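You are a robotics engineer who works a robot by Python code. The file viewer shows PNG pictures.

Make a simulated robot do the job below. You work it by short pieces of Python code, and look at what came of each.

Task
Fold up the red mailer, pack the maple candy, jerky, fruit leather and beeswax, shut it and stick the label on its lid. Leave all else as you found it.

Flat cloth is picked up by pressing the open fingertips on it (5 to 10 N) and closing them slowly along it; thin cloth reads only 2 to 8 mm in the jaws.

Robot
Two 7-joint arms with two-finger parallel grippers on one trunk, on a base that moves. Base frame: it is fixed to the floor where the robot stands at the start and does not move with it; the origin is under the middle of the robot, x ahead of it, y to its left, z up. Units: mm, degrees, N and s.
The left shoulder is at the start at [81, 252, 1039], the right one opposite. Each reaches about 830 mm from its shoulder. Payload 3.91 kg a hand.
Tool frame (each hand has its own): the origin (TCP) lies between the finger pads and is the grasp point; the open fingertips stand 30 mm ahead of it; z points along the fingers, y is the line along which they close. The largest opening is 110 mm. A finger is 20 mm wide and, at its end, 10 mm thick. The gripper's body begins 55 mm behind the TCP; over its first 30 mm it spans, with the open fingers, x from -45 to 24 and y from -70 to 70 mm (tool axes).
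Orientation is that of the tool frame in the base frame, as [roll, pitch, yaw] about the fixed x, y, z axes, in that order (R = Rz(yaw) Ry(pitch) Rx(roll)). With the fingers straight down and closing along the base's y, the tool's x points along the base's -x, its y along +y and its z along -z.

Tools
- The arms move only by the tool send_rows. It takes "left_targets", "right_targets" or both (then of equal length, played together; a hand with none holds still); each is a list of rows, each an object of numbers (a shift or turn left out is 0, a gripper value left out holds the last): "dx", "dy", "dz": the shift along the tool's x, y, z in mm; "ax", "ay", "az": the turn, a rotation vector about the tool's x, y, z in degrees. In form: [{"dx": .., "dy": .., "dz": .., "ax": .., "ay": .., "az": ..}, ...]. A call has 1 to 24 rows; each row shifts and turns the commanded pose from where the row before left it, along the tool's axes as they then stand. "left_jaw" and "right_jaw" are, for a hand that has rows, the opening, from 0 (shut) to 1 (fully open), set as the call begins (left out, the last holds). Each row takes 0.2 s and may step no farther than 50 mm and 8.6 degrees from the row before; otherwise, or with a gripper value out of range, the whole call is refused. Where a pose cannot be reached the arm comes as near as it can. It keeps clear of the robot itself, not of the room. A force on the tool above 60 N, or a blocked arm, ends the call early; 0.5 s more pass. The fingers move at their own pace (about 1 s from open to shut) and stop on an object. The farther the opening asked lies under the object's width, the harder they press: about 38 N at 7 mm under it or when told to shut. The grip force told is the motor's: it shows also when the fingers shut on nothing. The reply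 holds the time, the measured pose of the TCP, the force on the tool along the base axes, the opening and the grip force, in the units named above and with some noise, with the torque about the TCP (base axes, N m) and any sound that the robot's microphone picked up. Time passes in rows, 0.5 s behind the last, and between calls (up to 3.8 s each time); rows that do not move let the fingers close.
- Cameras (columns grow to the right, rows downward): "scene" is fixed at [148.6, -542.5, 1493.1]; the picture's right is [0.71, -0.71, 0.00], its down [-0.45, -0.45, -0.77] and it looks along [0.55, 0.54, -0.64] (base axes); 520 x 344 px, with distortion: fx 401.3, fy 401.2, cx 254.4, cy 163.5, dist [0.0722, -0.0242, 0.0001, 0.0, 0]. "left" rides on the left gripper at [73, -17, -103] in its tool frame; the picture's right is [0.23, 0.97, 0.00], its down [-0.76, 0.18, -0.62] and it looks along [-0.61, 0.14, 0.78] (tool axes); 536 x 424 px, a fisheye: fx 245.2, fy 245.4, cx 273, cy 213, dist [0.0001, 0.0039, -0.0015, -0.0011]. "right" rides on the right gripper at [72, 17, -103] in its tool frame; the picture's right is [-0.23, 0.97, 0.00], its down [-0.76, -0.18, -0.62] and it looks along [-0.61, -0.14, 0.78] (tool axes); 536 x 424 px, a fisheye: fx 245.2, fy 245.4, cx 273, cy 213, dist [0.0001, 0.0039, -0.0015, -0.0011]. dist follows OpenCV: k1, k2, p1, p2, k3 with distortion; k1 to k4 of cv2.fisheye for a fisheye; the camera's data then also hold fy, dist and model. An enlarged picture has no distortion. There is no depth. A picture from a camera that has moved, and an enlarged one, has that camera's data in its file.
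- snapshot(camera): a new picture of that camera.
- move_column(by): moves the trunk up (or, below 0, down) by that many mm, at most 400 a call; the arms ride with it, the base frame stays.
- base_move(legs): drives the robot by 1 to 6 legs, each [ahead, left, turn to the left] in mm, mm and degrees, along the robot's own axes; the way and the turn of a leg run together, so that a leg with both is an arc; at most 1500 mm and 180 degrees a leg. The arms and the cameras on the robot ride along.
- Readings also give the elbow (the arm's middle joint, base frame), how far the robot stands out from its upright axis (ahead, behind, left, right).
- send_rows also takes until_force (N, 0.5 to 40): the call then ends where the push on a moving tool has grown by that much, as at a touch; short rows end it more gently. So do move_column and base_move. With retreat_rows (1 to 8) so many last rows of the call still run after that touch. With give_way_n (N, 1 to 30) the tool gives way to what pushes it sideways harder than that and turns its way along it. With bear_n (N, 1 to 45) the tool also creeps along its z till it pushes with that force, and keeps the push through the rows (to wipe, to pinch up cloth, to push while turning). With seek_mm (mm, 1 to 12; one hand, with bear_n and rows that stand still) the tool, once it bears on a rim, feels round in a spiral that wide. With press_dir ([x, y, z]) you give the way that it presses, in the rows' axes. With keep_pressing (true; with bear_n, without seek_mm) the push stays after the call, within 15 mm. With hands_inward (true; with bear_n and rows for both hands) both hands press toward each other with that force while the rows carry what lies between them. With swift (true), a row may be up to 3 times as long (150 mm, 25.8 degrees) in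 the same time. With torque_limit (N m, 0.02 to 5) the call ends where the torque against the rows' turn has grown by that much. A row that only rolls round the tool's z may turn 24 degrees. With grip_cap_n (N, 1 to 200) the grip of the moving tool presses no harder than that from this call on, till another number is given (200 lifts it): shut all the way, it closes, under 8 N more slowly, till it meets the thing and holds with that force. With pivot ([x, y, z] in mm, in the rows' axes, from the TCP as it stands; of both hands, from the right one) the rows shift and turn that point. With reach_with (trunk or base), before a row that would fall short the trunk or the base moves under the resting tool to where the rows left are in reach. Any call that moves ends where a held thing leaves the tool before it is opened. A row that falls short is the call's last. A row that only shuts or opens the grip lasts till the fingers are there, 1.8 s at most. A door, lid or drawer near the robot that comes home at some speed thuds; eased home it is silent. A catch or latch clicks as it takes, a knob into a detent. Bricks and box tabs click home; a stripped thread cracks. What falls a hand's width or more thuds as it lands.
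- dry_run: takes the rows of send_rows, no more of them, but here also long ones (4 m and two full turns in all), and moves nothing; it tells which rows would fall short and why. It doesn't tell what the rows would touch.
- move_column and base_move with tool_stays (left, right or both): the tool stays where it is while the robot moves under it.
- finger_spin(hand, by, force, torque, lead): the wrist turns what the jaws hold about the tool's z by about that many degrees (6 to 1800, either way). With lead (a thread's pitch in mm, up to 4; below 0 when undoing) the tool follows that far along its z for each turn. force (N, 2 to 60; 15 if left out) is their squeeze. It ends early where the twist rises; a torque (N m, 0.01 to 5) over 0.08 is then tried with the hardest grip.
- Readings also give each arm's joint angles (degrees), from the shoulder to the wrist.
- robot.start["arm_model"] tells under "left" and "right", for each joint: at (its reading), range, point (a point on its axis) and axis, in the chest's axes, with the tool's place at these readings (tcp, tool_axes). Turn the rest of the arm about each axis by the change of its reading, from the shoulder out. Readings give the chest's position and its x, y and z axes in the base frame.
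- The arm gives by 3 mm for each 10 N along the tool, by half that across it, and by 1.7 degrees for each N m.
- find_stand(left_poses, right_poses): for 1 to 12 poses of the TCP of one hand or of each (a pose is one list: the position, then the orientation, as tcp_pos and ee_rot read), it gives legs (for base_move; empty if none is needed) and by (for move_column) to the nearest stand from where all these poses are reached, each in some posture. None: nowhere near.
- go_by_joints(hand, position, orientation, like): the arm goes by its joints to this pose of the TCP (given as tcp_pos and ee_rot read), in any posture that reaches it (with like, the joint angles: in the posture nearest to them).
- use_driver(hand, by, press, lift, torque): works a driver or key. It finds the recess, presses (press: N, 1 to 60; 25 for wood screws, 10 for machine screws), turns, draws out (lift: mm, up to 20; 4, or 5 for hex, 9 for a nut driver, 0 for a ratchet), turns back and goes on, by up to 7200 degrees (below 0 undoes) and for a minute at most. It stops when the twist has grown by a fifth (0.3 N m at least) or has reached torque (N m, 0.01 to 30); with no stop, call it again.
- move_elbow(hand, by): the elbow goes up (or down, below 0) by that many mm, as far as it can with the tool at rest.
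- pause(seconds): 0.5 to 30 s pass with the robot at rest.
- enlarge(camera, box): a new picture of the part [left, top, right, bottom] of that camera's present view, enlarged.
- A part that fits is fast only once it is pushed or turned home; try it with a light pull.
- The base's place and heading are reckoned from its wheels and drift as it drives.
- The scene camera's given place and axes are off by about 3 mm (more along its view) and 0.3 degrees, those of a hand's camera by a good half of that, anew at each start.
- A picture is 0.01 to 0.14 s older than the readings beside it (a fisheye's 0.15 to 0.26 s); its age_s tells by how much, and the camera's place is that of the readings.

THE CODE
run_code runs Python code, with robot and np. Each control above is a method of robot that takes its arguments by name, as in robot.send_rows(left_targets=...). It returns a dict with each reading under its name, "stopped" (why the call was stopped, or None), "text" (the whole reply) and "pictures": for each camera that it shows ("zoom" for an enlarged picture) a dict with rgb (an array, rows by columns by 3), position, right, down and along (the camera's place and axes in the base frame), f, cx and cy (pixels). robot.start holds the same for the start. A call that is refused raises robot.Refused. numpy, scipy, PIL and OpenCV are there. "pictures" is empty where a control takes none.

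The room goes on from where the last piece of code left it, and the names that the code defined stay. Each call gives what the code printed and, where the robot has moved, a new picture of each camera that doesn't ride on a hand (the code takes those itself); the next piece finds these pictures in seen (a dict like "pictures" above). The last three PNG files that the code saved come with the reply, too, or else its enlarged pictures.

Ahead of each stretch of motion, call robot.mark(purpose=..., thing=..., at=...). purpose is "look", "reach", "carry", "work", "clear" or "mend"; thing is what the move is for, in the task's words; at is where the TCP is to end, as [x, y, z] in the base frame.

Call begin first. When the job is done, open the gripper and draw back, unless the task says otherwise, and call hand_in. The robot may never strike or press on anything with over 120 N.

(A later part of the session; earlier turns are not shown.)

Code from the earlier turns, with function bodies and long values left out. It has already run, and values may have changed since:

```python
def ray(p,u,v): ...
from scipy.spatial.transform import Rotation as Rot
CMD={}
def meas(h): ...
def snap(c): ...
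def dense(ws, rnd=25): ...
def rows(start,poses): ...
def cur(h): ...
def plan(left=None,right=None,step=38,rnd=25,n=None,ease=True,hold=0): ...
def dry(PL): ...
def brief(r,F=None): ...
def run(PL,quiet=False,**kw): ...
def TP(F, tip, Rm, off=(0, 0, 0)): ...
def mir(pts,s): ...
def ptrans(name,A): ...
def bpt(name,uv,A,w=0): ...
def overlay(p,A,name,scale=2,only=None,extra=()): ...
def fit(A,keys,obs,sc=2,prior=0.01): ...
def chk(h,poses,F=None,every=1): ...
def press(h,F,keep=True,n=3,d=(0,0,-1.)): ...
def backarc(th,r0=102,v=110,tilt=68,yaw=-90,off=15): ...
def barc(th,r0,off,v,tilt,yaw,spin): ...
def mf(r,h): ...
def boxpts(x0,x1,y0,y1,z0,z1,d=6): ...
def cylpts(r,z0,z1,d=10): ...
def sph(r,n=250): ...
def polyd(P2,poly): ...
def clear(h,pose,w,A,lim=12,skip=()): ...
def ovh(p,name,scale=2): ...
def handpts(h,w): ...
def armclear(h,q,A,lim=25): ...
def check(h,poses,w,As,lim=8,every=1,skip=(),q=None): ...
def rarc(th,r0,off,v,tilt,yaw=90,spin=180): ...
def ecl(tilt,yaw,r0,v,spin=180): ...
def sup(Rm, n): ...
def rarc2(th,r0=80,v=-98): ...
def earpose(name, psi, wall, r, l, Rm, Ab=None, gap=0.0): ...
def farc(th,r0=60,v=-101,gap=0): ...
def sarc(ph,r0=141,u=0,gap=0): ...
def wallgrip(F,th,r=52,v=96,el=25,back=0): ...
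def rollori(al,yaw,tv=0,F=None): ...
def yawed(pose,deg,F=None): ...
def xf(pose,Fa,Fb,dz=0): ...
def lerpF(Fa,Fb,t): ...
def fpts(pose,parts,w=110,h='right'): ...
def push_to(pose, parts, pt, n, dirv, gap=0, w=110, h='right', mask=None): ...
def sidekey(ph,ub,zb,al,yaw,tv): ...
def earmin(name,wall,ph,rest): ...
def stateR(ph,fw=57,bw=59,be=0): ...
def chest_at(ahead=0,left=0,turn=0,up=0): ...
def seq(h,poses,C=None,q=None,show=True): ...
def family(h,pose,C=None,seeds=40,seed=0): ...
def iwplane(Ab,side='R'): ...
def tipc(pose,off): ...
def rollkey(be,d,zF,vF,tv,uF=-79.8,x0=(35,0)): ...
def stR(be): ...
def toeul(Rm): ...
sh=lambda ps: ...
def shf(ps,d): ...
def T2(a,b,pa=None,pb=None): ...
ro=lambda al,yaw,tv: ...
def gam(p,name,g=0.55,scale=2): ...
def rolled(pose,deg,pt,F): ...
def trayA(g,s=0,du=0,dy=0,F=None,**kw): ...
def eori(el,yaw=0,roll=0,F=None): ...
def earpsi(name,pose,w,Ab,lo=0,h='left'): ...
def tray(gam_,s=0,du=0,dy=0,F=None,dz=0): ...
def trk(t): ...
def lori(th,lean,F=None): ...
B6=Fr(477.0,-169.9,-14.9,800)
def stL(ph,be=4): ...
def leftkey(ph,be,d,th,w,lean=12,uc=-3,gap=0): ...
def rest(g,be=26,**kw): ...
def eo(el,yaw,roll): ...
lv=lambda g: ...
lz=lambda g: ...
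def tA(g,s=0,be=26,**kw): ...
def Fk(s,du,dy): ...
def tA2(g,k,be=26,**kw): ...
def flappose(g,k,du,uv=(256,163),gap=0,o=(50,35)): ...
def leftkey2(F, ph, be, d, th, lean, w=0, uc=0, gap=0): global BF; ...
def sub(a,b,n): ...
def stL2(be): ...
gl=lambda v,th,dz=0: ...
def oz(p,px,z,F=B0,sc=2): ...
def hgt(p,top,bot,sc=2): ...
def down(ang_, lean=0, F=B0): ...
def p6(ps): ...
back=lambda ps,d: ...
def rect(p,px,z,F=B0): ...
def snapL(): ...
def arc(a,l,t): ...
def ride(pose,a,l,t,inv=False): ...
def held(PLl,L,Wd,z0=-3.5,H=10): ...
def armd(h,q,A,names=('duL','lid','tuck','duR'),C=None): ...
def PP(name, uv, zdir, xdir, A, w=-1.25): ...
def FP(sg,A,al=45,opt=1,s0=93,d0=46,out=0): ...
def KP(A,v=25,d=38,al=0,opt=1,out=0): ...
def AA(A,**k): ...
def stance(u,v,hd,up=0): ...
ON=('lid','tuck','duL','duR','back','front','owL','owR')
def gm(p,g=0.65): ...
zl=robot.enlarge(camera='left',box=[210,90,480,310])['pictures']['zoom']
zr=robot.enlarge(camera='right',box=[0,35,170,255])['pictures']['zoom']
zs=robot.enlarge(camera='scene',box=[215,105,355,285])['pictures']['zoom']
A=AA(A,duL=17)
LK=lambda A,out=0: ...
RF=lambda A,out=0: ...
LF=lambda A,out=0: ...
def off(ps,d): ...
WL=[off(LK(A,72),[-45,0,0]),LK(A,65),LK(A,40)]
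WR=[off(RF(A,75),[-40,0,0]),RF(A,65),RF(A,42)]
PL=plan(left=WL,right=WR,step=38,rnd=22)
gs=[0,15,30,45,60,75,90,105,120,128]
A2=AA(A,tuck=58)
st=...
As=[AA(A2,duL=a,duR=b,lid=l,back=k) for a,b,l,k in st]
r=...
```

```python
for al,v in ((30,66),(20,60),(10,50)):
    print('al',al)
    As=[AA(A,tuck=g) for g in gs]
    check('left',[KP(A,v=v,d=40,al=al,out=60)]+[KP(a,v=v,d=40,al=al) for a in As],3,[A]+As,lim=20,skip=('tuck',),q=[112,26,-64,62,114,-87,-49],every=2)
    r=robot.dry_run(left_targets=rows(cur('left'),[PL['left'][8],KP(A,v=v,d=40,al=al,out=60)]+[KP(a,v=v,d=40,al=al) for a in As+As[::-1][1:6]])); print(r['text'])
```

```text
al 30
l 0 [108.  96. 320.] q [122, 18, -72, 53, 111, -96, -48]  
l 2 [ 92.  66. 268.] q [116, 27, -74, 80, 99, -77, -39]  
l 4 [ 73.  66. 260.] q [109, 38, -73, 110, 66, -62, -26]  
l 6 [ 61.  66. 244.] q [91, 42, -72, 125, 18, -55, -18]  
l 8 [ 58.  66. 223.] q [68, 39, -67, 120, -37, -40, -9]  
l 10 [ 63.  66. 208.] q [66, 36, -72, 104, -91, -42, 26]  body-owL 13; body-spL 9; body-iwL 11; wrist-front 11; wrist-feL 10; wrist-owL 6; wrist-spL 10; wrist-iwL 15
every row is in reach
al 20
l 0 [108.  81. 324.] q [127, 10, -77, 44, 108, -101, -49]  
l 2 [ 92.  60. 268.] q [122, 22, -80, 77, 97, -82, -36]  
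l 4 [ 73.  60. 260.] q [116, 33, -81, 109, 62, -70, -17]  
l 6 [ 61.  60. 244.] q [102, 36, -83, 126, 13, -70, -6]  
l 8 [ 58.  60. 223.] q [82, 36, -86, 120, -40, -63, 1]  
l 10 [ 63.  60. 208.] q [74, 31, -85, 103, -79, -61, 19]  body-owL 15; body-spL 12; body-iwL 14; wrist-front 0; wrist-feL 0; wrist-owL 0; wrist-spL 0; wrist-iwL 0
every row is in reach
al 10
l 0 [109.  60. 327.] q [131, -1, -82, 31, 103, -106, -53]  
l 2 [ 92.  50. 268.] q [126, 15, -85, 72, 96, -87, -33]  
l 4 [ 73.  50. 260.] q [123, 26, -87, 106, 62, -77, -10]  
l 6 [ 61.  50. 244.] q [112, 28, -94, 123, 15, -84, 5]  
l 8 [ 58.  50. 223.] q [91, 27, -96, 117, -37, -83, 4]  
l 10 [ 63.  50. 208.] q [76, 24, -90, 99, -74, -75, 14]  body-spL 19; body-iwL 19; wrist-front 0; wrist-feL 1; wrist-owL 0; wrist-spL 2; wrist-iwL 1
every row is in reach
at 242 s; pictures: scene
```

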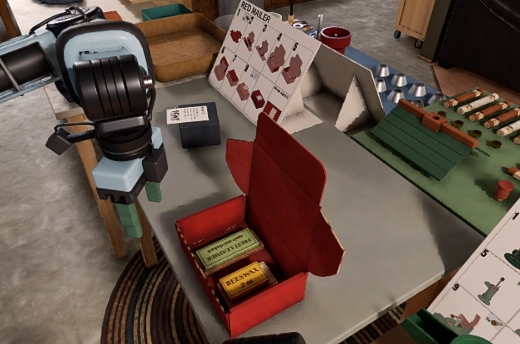

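```python
LK=lambda A,out=0:KP(A,v=68,d=40,al=31,out=out)
WL=[off(LK(A,72),[-45,0,0]),LK(A,65),LK(A,42)]
PL=plan(left=WL,right=WR,step=38,rnd=22); print(len(PL['left']))
check('left',PL['left'],44,A,lim=22,every=3); r=dry(PL)
if 'every row' in r['text']:
    robot.mark(purpose='reach',thing='red mailer tuck flap and dust flap',at=LK(A)[0].tolist())
    r=run(PL,left_jaw=0.4,right_jaw=0.4)
    pl=snapL(); overlay(gm(pl),A,'l.png',only=ON)
    pr=snap('right'); overlay(gm(pr),A,'r.png',only=ON)
    zs=robot.enlarge(camera='scene',box=[200,60,400,285])['pictures']['zoom']; overlay(gm(zs),A,'zs.png',only=ON)
```

```text
18
l 0 [-139.    9.  244.] q [127, 14, -83, 110, 104, -93, 53]  
l 3 [-91.  31. 263.] q [130, 22, -85, 107, 106, -88, 32]  
l 6 [-44.  53. 283.] q [127, 27, -82, 101, 107, -86, 11]  
l 9 [  3.  75. 303.] q [125, 30, -78, 91, 110, -87, -10]  
l 12 [ 49.  97. 323.] q [123, 29, -75, 76, 114, -90, -32]  
l 15 [100. 100. 322.] q [123, 21, -75, 57, 114, -93, -47]  
l 17 [106.  90. 304.] q [122, 19, -75, 55, 113, -92, -48]  tip+-tuck 21; tip--tuck 21
dry 18 rows: every row is in reach
t=246.4 stop=None
 l tcp [ 608.   -97.  1128.3] tip(box) [105.3  88.7 302.7] F [ 1.1 -0.7 -0.5] w 44.2 g 0 err [-1.3 -0.6 -1.3] 0.1 q [115, 17, -62, 56, 102, -98, -46]
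 r tcp [ 514.8 -391.9 1024. ] tip(box) [  92.5 -183.6  202.8] F [ 0.5 -0.6  0.3] w 43.7 g 0 err [-0.  -0.5  0.2] 0.3 q [123, 43, -106, 70, 144, -70, -71]
  | left joints allow a turn about the tool's z of: [120.0, -220.0]
  | right joints allow a turn about the tool's z of: [250.0, -110.0]
at 246 s; pictures: scene, l.png, r.png, zs.png
```

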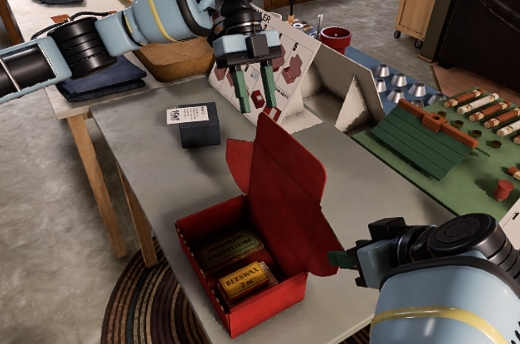

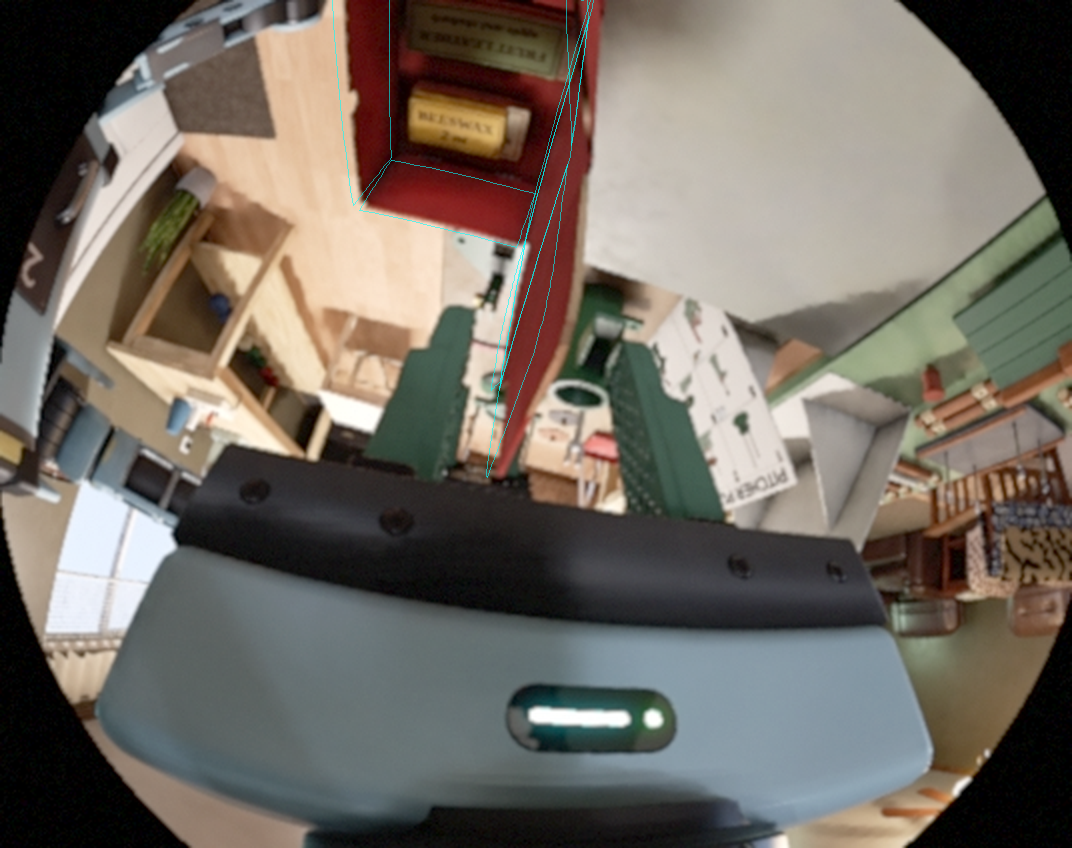

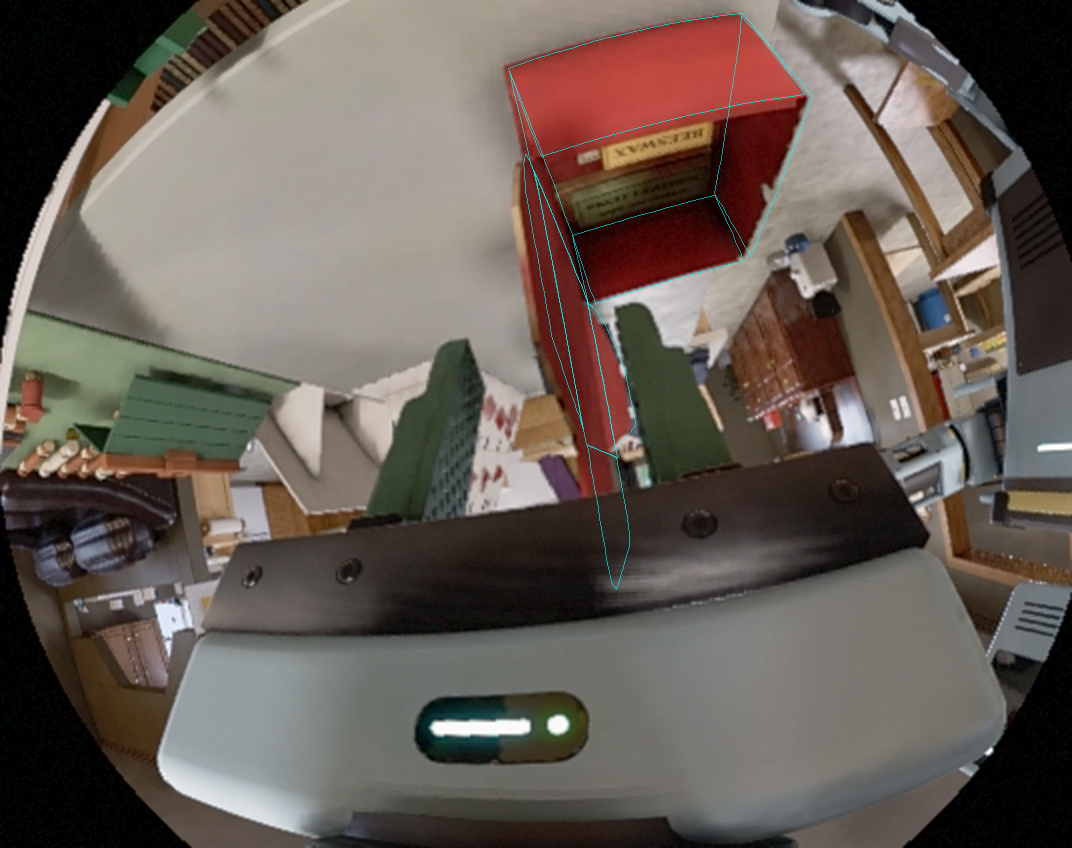

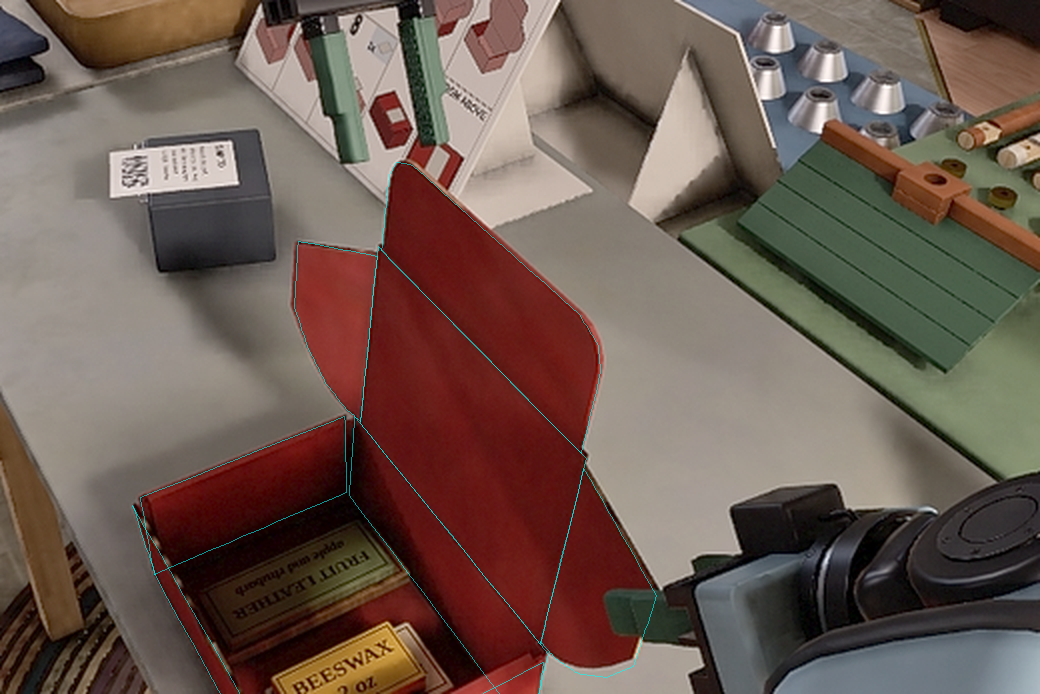

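```python
def toolpts(h,w):
    pp,Rm=meas(h); return [pp+Rm@np.array([x,s*w/2,30.]) for s in(1,-1) for x in(10,-10)]
zl=robot.enlarge(camera='left',box=[200,60,350,250])['pictures']['zoom']; overlay(gm(zl),A,'zl.png',only=('tuck',),extra=toolpts('left',44.2))
zr=robot.enlarge(camera='right',box=[205,70,345,250])['pictures']['zoom']; overlay(gm(zr),A,'zr.png',only=('duR',),extra=toolpts('right',43.7))
```

```text
at 246 s; pictures: zl.png, zr.png
```

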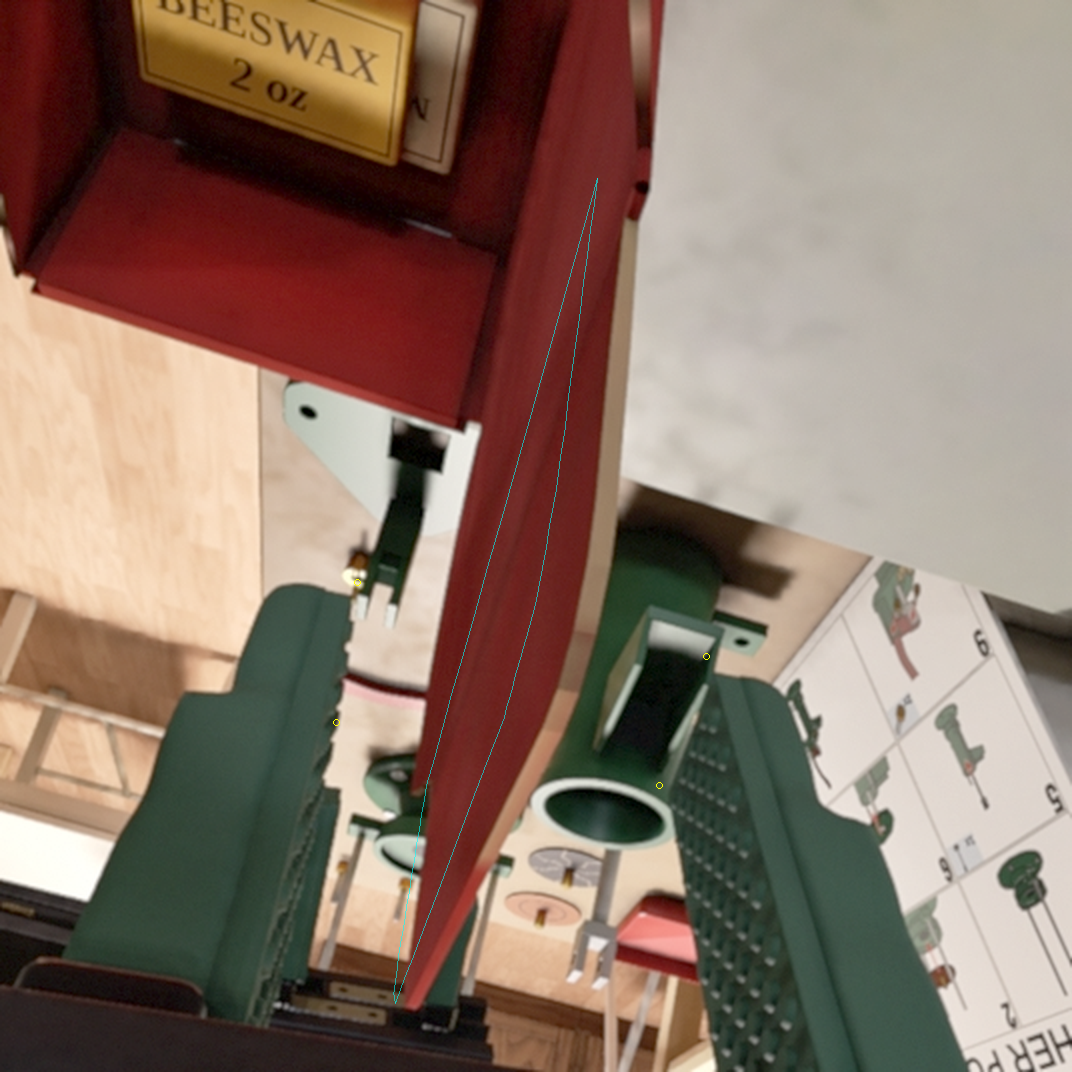

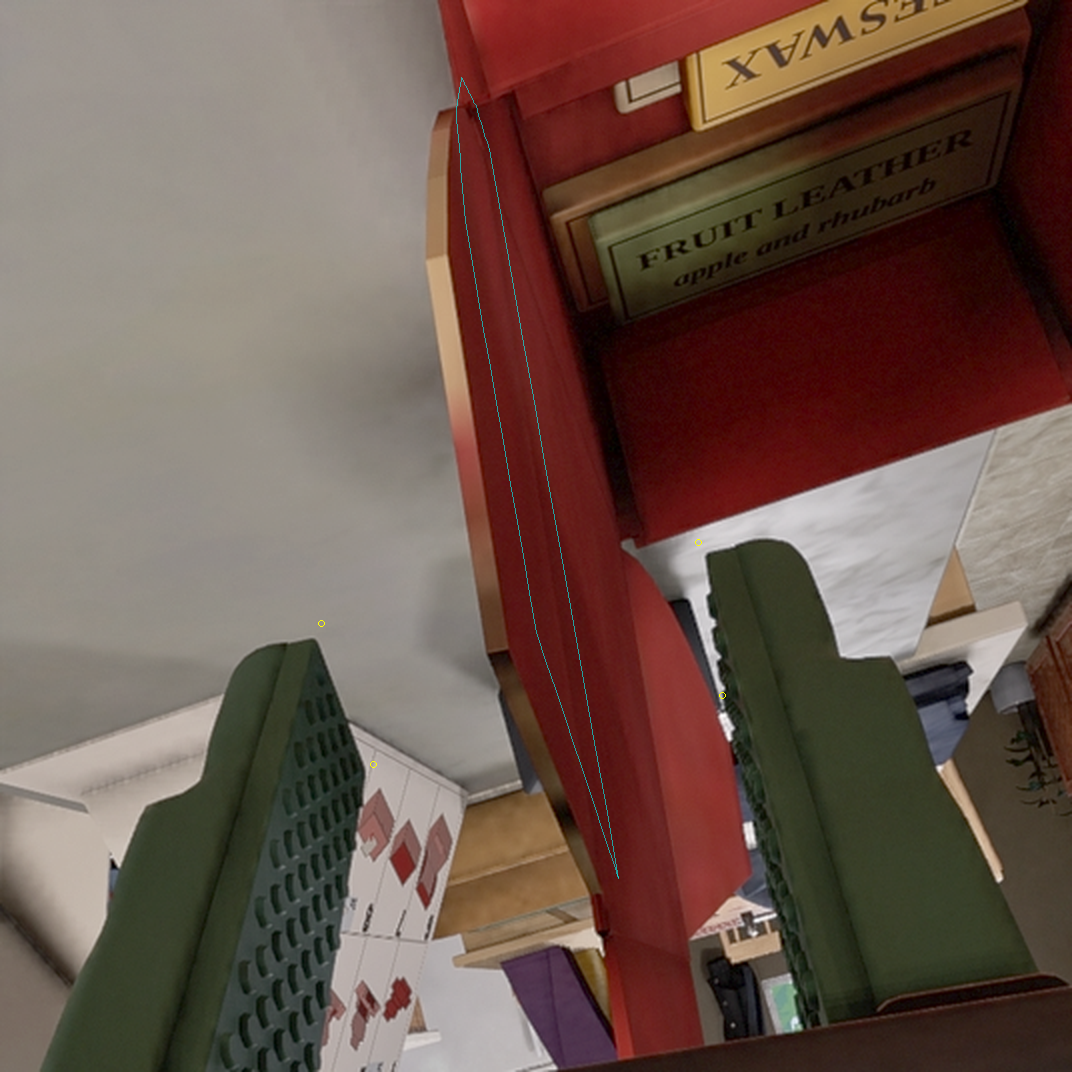

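```python
zl2=dict(zl); zl2['cx']-=0; 
def tooly(h,p,px,X0):
    # offset along the tool's y of the seen point, taken at the model point's distance
    d=ray(p,px[0]/2-.5,px[1]/2-.5); X=p['position']+d*((X0-p['position'])@d); pp,Rm=meas(h); return ((X-X0)@Rm).round(1)
obs=[('left',zl,'tuck',(304,103),(630,212)),('left',zl,'tuck',(358,103),(572,632)),('left',zl,'tuck',(378,-80),(408,1005)),
     ('right',zr,'duR',(273,-178),(510,652)),('right',zr,'duR',(218,-178),(448,258)),('right',zr,'duR',(297,-107.5),(607,893))]
for h,p_,n,uv,px in obs: print(h,uv,tooly(h,p_,px,bpt(n,uv,A)))
for h,p_,w,pxs in (('left',zl,44.2,[(351,597),(715,674)]),('right',zr,43.7,[(317,640),(707,554)])):
    tp=toolpts(h,w)
    for px in pxs: print(h,'finger',min([tooly(h,p_,px,X) for X in tp],key=np.linalg.norm))
A3=AA(A,x=A['x']+1.3*.966,y=A['y']-1.3*.257,yaw=A['yaw']-.5,lid=-1.7,duR=2)
for h,p_,n,uv,px in obs: print(h,uv,tooly(h,p_,px,bpt(n,uv,A3)))
```

```text
left (304, 103) [-2.8  5.5 -1. ]
left (358, 103) [-14.6   5.4  -7.8]
left (378, -80) [ 0.2  3.3 -0.1]
right (273, -178) [-1.2 -3.6 -1.2]
right (218, -178) [-3.5 -3.2 -1.1]
right (297, -107.5) [-1.5 -2.5 -1.5]
left finger [-1.7 -0.5 -0.9]
left finger [-1.5  1.5 -1.2]
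right finger [-1.4 -0.9 -0.9]
right finger [-1.3  0.7 -0.6]
left (304, 103) [-2.1  1.6 -0.5]
left (358, 103) [-14.2   1.   -6.9]
left (378, -80) [0.2 0.  0.2]
right (273, -178) [-1.6 -1.1 -1. ]
right (218, -178) [-3.9 -1.3 -1. ]
right (297, -107.5) [-1.6 -0.3 -1.4]
at 246 s; pictures: none, as the robot has not moved
```

```python
A=AA(A3,x=A3['x']+.6*.966,y=A3['y']-.6*.257)
def sync(h): CMD[h]=None
CMD['left']=None; CMD['right']=None
PL=plan(left=[LK(A,25),LK(A)],right=[RF(A,25),RF(A)],step=18,rnd=5); print(len(PL['left']))
r=run(PL,left_jaw=0.16,right_jaw=0.16)
for h,T in (('left',LK(A)),('right',RF(A))): print(h,((meas(h)[0]-T[0])@T[1]).round(1))
pl=snapL(); gam(pl,'l.png',0.7); pr=snap('right'); gam(pr,'r.png',0.7)
```

```text
4
t=247.5 stop=None
 l tcp [ 607.  -118.1 1095. ] tip(box) [109.3  68.  269.5] F [-0.7 -0.2 -0.6] w 17.5 g 0 err [1.8 0.5 1.5] 0.2 q [112, 15, -62, 54, 100, -95, -47]
 r tcp [ 524.1 -362.8  994.9] tip(box) [  93.9 -153.   173.8] F [0.4 0.1 0.3] w 17.7 g 0 err [0.4 1.2 1. ] 0.4 q [119, 40, -102, 70, 141, -66, -69]
  | left joints allow a turn about the tool's z of: [120.0, -220.0]
  | right joints allow a turn about the tool's z of: [250.0, -110.0]
left [ 0.   1.4 -1.9]
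right [-1.6  0.1  0.2]
at 248 s; pictures: scene, l.png, r.png
```

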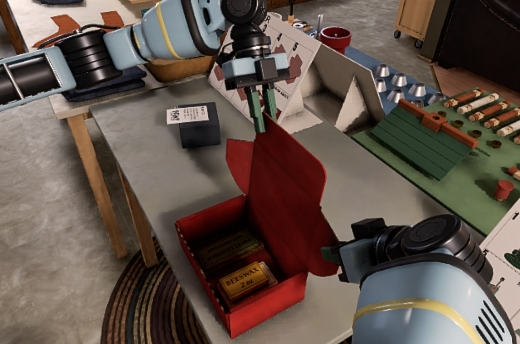

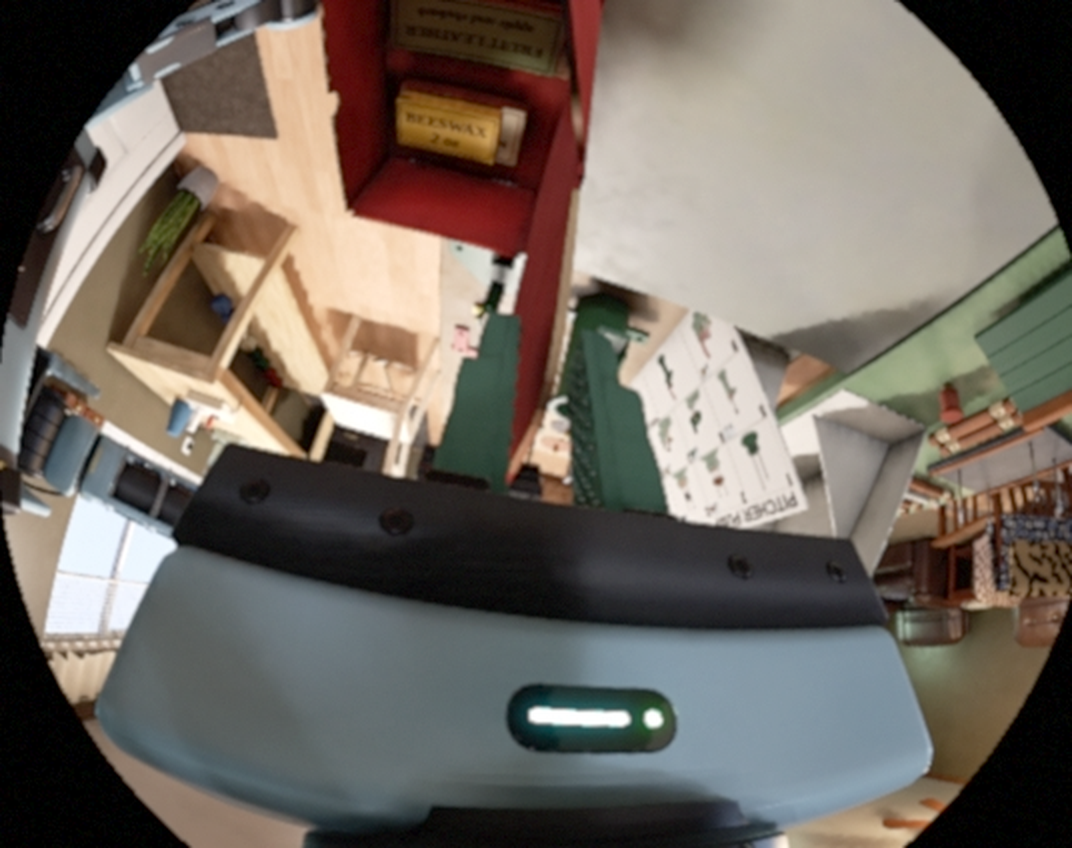

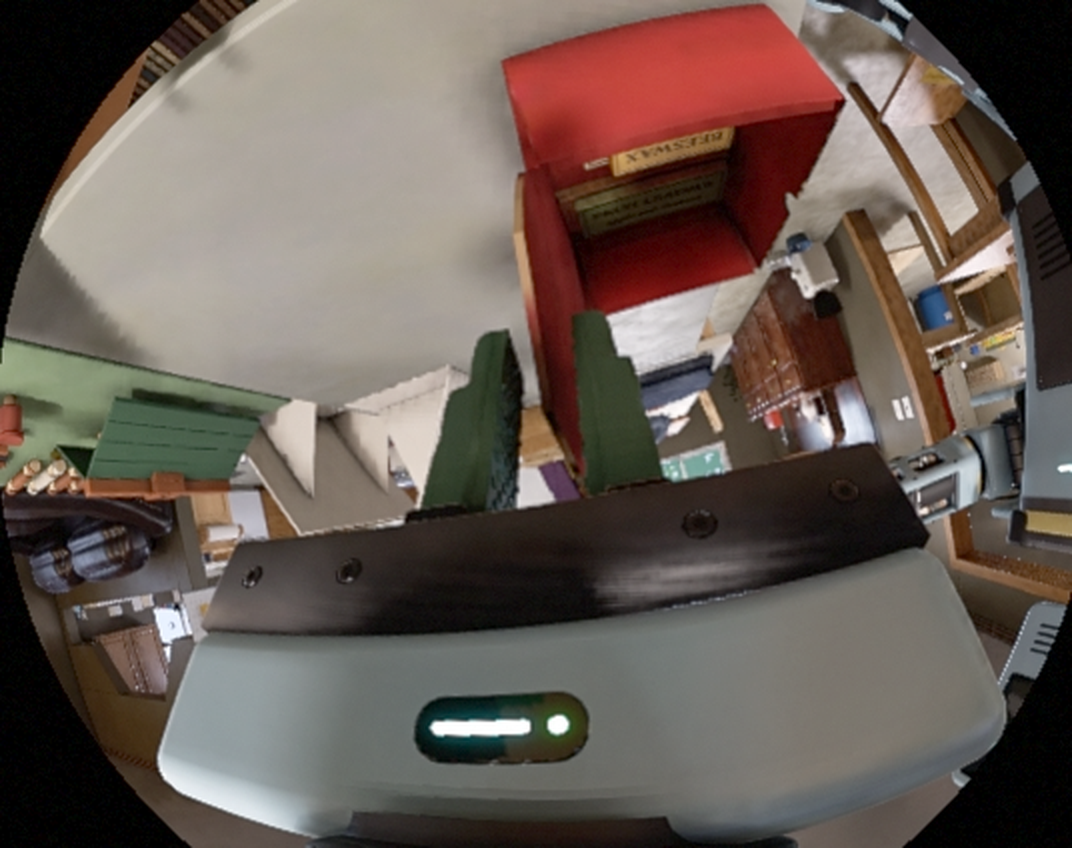

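```python
def PT(name,A):
    Rp,tp=ptrans(name,A); Rbx=Rot.from_euler('xyz',[A.get('roll',0),-A.get('pitch',0),A['yaw']],degrees=True).as_matrix()
    return Rbx@Rp, Rbx@tp+np.array([A['x'],A['y'],A.get('z',802.5)])
def ridep(pose,name,A0,A1):
    R0,t0=PT(name,A0); R1,t1=PT(name,A1); D=R1@R0.T; return (D@(pose[0]-t0)+t1,D@pose[1])
robot.mark(purpose='work',thing='red mailer tuck flap',at=LK(AA(A,tuck=118))[0].tolist())
r=run({'left':[cur('left')]*2,'right':[cur('right')]*2},left_jaw=0,right_jaw=0,grip_cap_n=26)
CMD['left']=None; G0=meas('left'); A0=dict(A)
r=run({'left':[ridep(G0,'tuck',A0,AA(A0,tuck=g)) for g in (4,11,18,25,32,39,45)]})
print(r['left_ft_torque'],r['right_ft_torque'])
zs=robot.enlarge(camera='scene',box=[160,90,400,344])['pictures']['zoom']; overlay(gm(zs),AA(A,tuck=45),'zs.png',only=ON)
pr=snap('right'); overlay(gm(pr),AA(A,tuck=45),'r.png',only=ON)
```

```text
t=249.7 stop=None
 l tcp [ 607.2 -118.3 1095.2] tip(box) [109.4  67.8 269.7] F [-1.   1.2  0. ] w 2.6 g 23 err [2.  0.3 1.7] 0.5 q [113, 15, -62, 54, 100, -96, -47]
 r tcp [ 523.8 -362.6  995. ] tip(box) [  93.4 -152.9  173.9] F [ 0.2 -0.   0. ] w 2.3 g 24 err [0.1 1.4 1.1] 0.2 q [119, 40, -102, 70, 141, -66, -69]
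  | left_mean force: [-0.25, 0.1, 0.32]
  | right_mean force: [-0.12, 0.13, -0.13]
  | left joints allow a turn about the tool's z of: [120.0, -220.0]
  | right joints allow a turn about the tool's z of: [250.0, -110.0]
t=251.5 stop=None
 l tcp [ 558.5 -104.7 1082.4] tip(box) [ 77.7  68.4 262.1] F [-0.2 -0.7  0.1] w 2.4 g 23 err [-0.2  0.2 -0.5] 0.4 q [104, 36, -67, 108, 67, -65, -31]
 r tcp [ 524.  -362.9  995.3] tip(box) [  94.  -153.2  174.1] F [ 0.  -0.1  1.1] w 2.3 g 24 err [0.3 1.1 1.4] 0.7 q [119, 41, -102, 70, 140, -66, -69]
  | left joints allow a turn about the tool's z of: [150.0, -250.0]
[-0.08, 0.25, -0.05] [-0.29, -0.18, -0.01]
at 252 s; pictures: scene, zs.png, r.png
```

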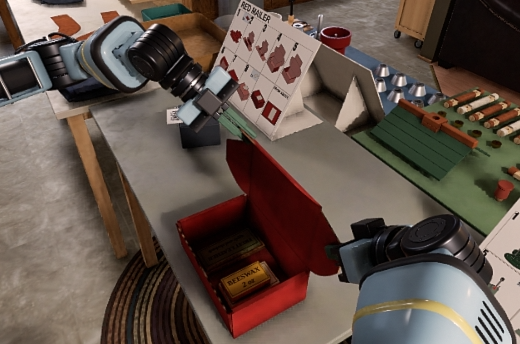

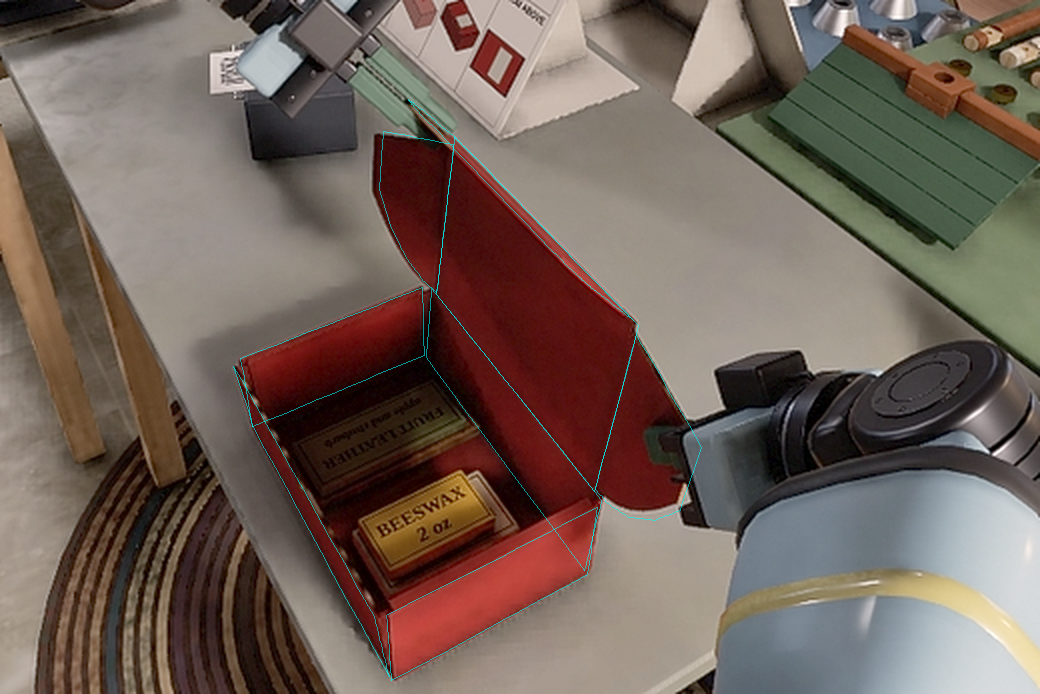

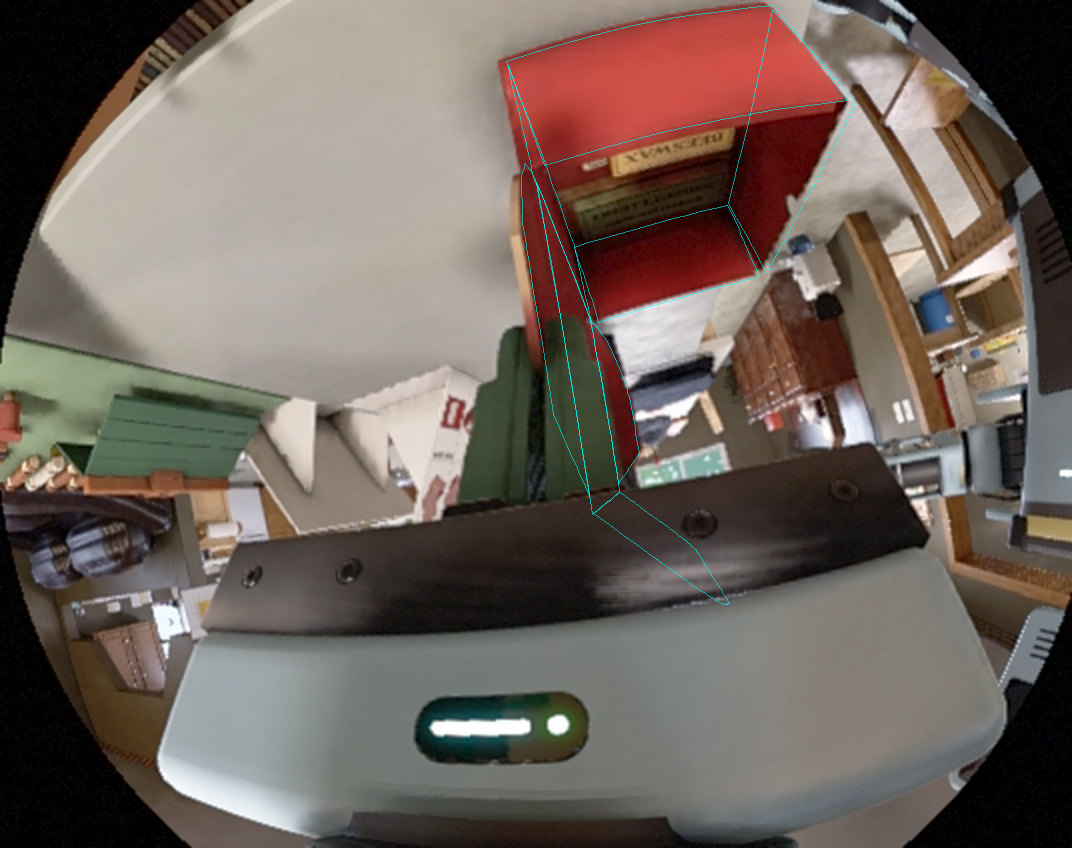

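```python
gs=[50,57,64,71,78,85,92,99,106,112,117,120]
PL={'left':[ridep(G0,'tuck',A0,AA(A0,tuck=g)) for g in gs]}
check('left',PL['left'],3,[AA(A0,tuck=g) for g in gs],lim=25,skip=('tuck',),every=4); r=dry(PL)
if 'every row' in r['text']:
    r=run(PL); print(r['left_ft_torque'],r['right_ft_torque'])
    zs=robot.enlarge(camera='scene',box=[160,90,400,344])['pictures']['zoom']; overlay(gm(zs),AA(A,tuck=120),'zs.png',only=ON)
    pl=snapL(); overlay(gm(pl),AA(A,tuck=120),'l.png',only=ON)
```

```text
l 0 [ 75.  68. 261.] q [102, 38, -67, 112, 61, -62, -30]  
l 4 [ 63.  68. 244.] q [86, 41, -67, 125, 17, -53, -24]  
l 8 [ 60.  68. 224.] q [61, 37, -58, 120, -32, -33, -18]  
l 11 [ 63.  68. 214.] q [45, 25, -41, 111, -71, -13, -3]  
dry 12 rows: every row is in reach
t=254.4 stop=None
 l tcp [ 535.   -99.5 1002.8] tip(box) [ 61.5  67.4 213. ] F [0.7 0.2 1.3] w 2.4 g 23 err [-1.5 -0.7 -1.1] 0.5 q [54, 33, -54, 111, -73, -25, 7]
 r tcp [ 524.  -362.5  995.3] tip(box) [  93.8 -152.9  174.1] F [0.1 1.3 0.1] w 2.3 g 24 err [0.3 1.5 1.4] 0.5 q [119, 41, -102, 70, 140, -66, -69]
  | left joints allow a turn about the tool's z of: [190.0, -340.0]
[-0.04, 0.12, -0.08] [-0.22, -0.2, 0.07]
at 254 s; pictures: scene, zs.png, l.png
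```

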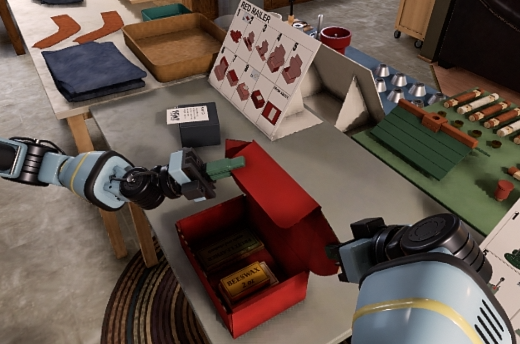

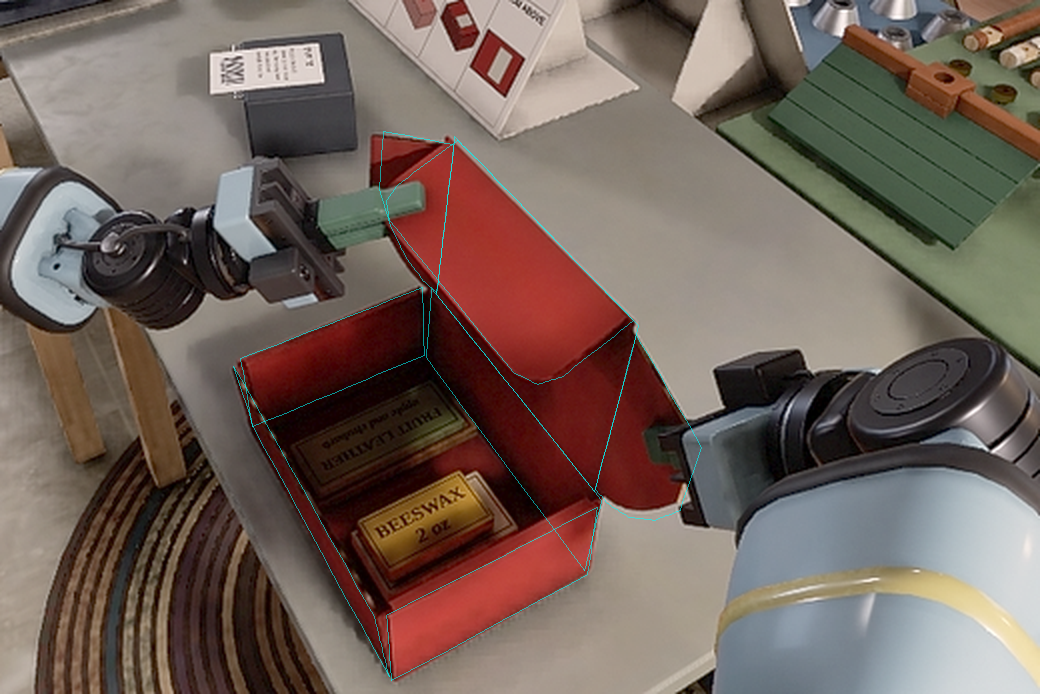

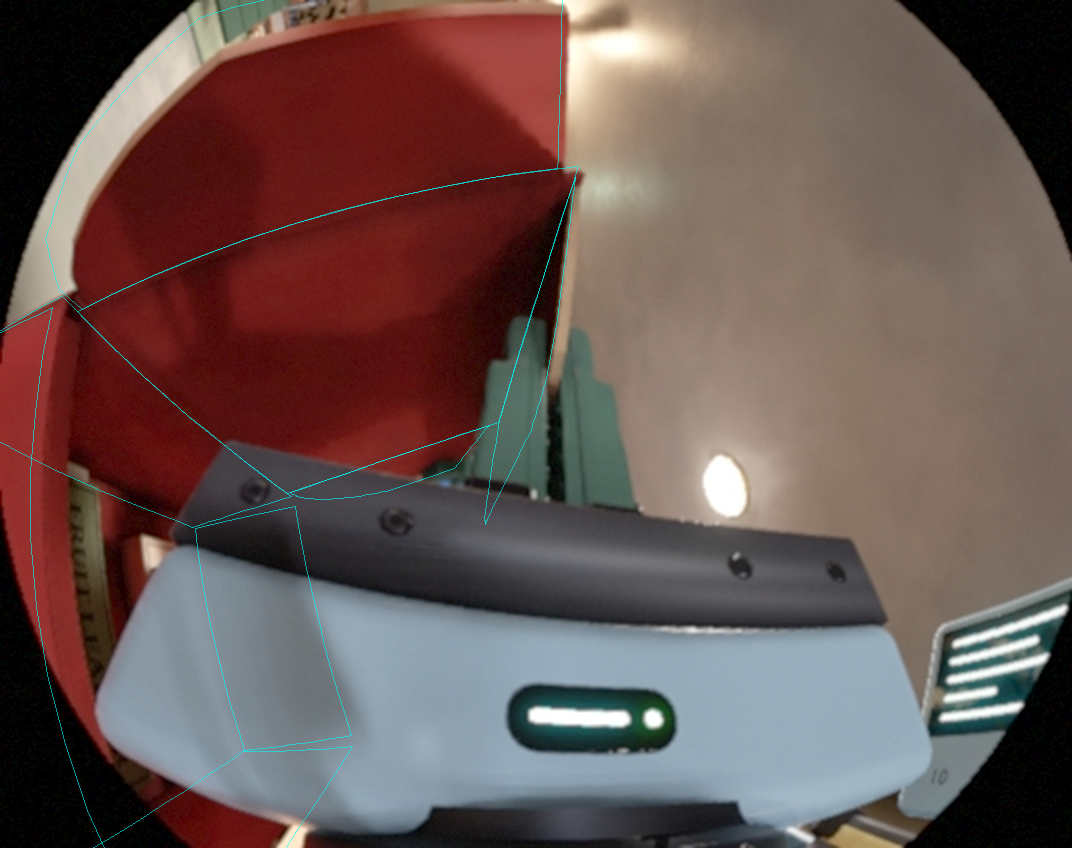

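```python
gb=[116,109,101,93,85,77,70,65]
PLa={'left':[ridep(G0,'tuck',A0,AA(A0,tuck=g)) for g in gb]}
A=AA(A,tuck=60,duL=19)
Pk=PLa['left'][-1]
Rt,_=PT('tuck',AA(A,tuck=65))
W=[(Pk[0]+Rt@np.array([28,62,0.]),Pk[1]),LF(A,72),LF(A,42)]
sv=CMD['left']; CMD['left']=Pk
PLb=plan(left=W,step=30,rnd=20); CMD['left']=sv
print(len(PLb['left']))
q=check('left',PLa['left'],3,[AA(A0,tuck=g) for g in gb],lim=20,skip=('tuck',),every=3)
check('left',PLb['left'],40,A,lim=22,q=q)
r=dry({'left':PLa['left']+PLb['left']})
```

```text
16
l 0 [ 62.  68. 217.] q [58, 35, -57, 114, -60, -28, 0]  
l 3 [ 60.  68. 233.] q [77, 42, -68, 124, -10, -45, -17]  
l 6 [ 66.  68. 249.] q [92, 41, -67, 123, 31, -56, -24]  
l 7 [ 68.  68. 252.] q [95, 41, -67, 121, 39, -57, -26]  
l 0 [ 62.  84. 256.] q [94, 44, -66, 123, 40, -57, -27]  tip+-tuck 14; fin+-tuck 14; tip--tuck 21
l 1 [ 52. 110. 262.] q [94, 49, -64, 126, 43, -56, -28]  tip+-tuck 15
l 2 [ 46. 130. 265.] q [94, 52, -63, 127, 48, -54, -29]  
l 3 [ 48. 138. 262.] q [95, 53, -62, 125, 54, -55, -30]  
l 4 [ 51. 144. 258.] q [95, 53, -62, 122, 60, -56, -30]  
l 5 [ 53. 150. 254.] q [96, 53, -61, 120, 66, -57, -31]  
l 6 [ 56. 156. 250.] q [96, 53, -61, 117, 72, -58, -31]  
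l 7 [ 58. 162. 246.] q [97, 53, -60, 114, 78, -60, -32]  
l 8 [ 60. 168. 243.] q [97, 52, -60, 110, 83, -62, -32]  
l 9 [ 63. 174. 239.] q [97, 52, -60, 107, 88, -64, -32]  
l 10 [ 65. 180. 236.] q [97, 51, -59, 103, 93, -66, -33]  
l 11 [ 67. 185. 233.] q [98, 50, -59, 99, 97, -68, -33]  
l 12 [ 69. 191. 230.] q [98, 49, -59, 95, 101, -71, -33]  
l 13 [ 72. 196. 227.] q [98, 48, -59, 91, 104, -73, -32]  
l 14 [ 75. 187. 213.] q [97, 46, -60, 89, 105, -73, -32]  
l 15 [ 77. 179. 205.] q [96, 45, -60, 89, 104, -72, -32]  tip+-duL 20; tip--duL 20
dry 24 rows: every row is in reach
at 254 s; pictures: scene
```

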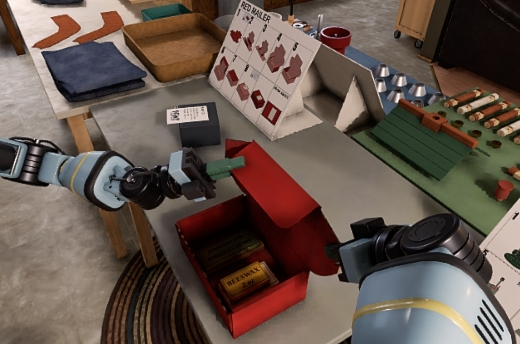

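```python
r=run(PLa); print(r['left_ft_torque'])
robot.mark(purpose='reach',thing='red mailer left dust flap',at=LF(A)[0].tolist())
r=run({'left':[cur('left')]+PLb['left']},left_jaw=0.38)
zs=robot.enlarge(camera='scene',box=[160,90,400,344])['pictures']['zoom']; overlay(gm(zs),A,'zs.png',only=ON)
pl=snapL(); overlay(gm(pl),A,'l.png',only=ON)
zl=robot.enlarge(camera='left',box=[200,60,350,250])['pictures']['zoom']; overlay(gm(zl),A,'zl.png',only=('duL',),extra=toolpts('left',r['left_grip_width']))
```

```text
t=256.4 stop=None
 l tcp [ 543.   -99.9 1064. ] tip(box) [ 67.6  69.1 250.5] F [-0.3 -0.4  0.8] w 2.4 g 24 err [-0.   0.7 -2. ] 0.4 q [95, 41, -68, 121, 38, -57, -25]
 r tcp [ 523.8 -362.6  995.1] tip(box) [  93.5 -152.8  174.1] F [0.8 0.8 0.9] w 2.3 g 24 err [0.1 1.4 1.2] 0.5 q [119, 41, -102, 70, 141, -66, -69]
  | left joints allow a turn about the tool's z of: [230.0, -240.0]
[-0.11, -0.01, -0.12]
t=260.7 stop=None
 l tcp [ 597.6    3.8 1025.5] tip(box) [ 76.3 178.8 203.6] F [-0.5 -0.5  0.4] w 41.2 g 0 err [-0.6  0.1 -1.1] 0.2 q [98, 46, -62, 90, 104, -71, -31]
 r tcp [ 523.9 -362.8  995. ] tip(box) [  93.7 -153.   174. ] F [-0.5 -0.8 -0.3] w 2.3 g 24 err [0.2 1.2 1.1] 0.4 q [119, 41, -102, 70, 141, -66, -69]
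  | left joints allow a turn about the tool's z of: [140.0, -210.0]
at 261 s; pictures: scene, zs.png, l.png, zl.png
```

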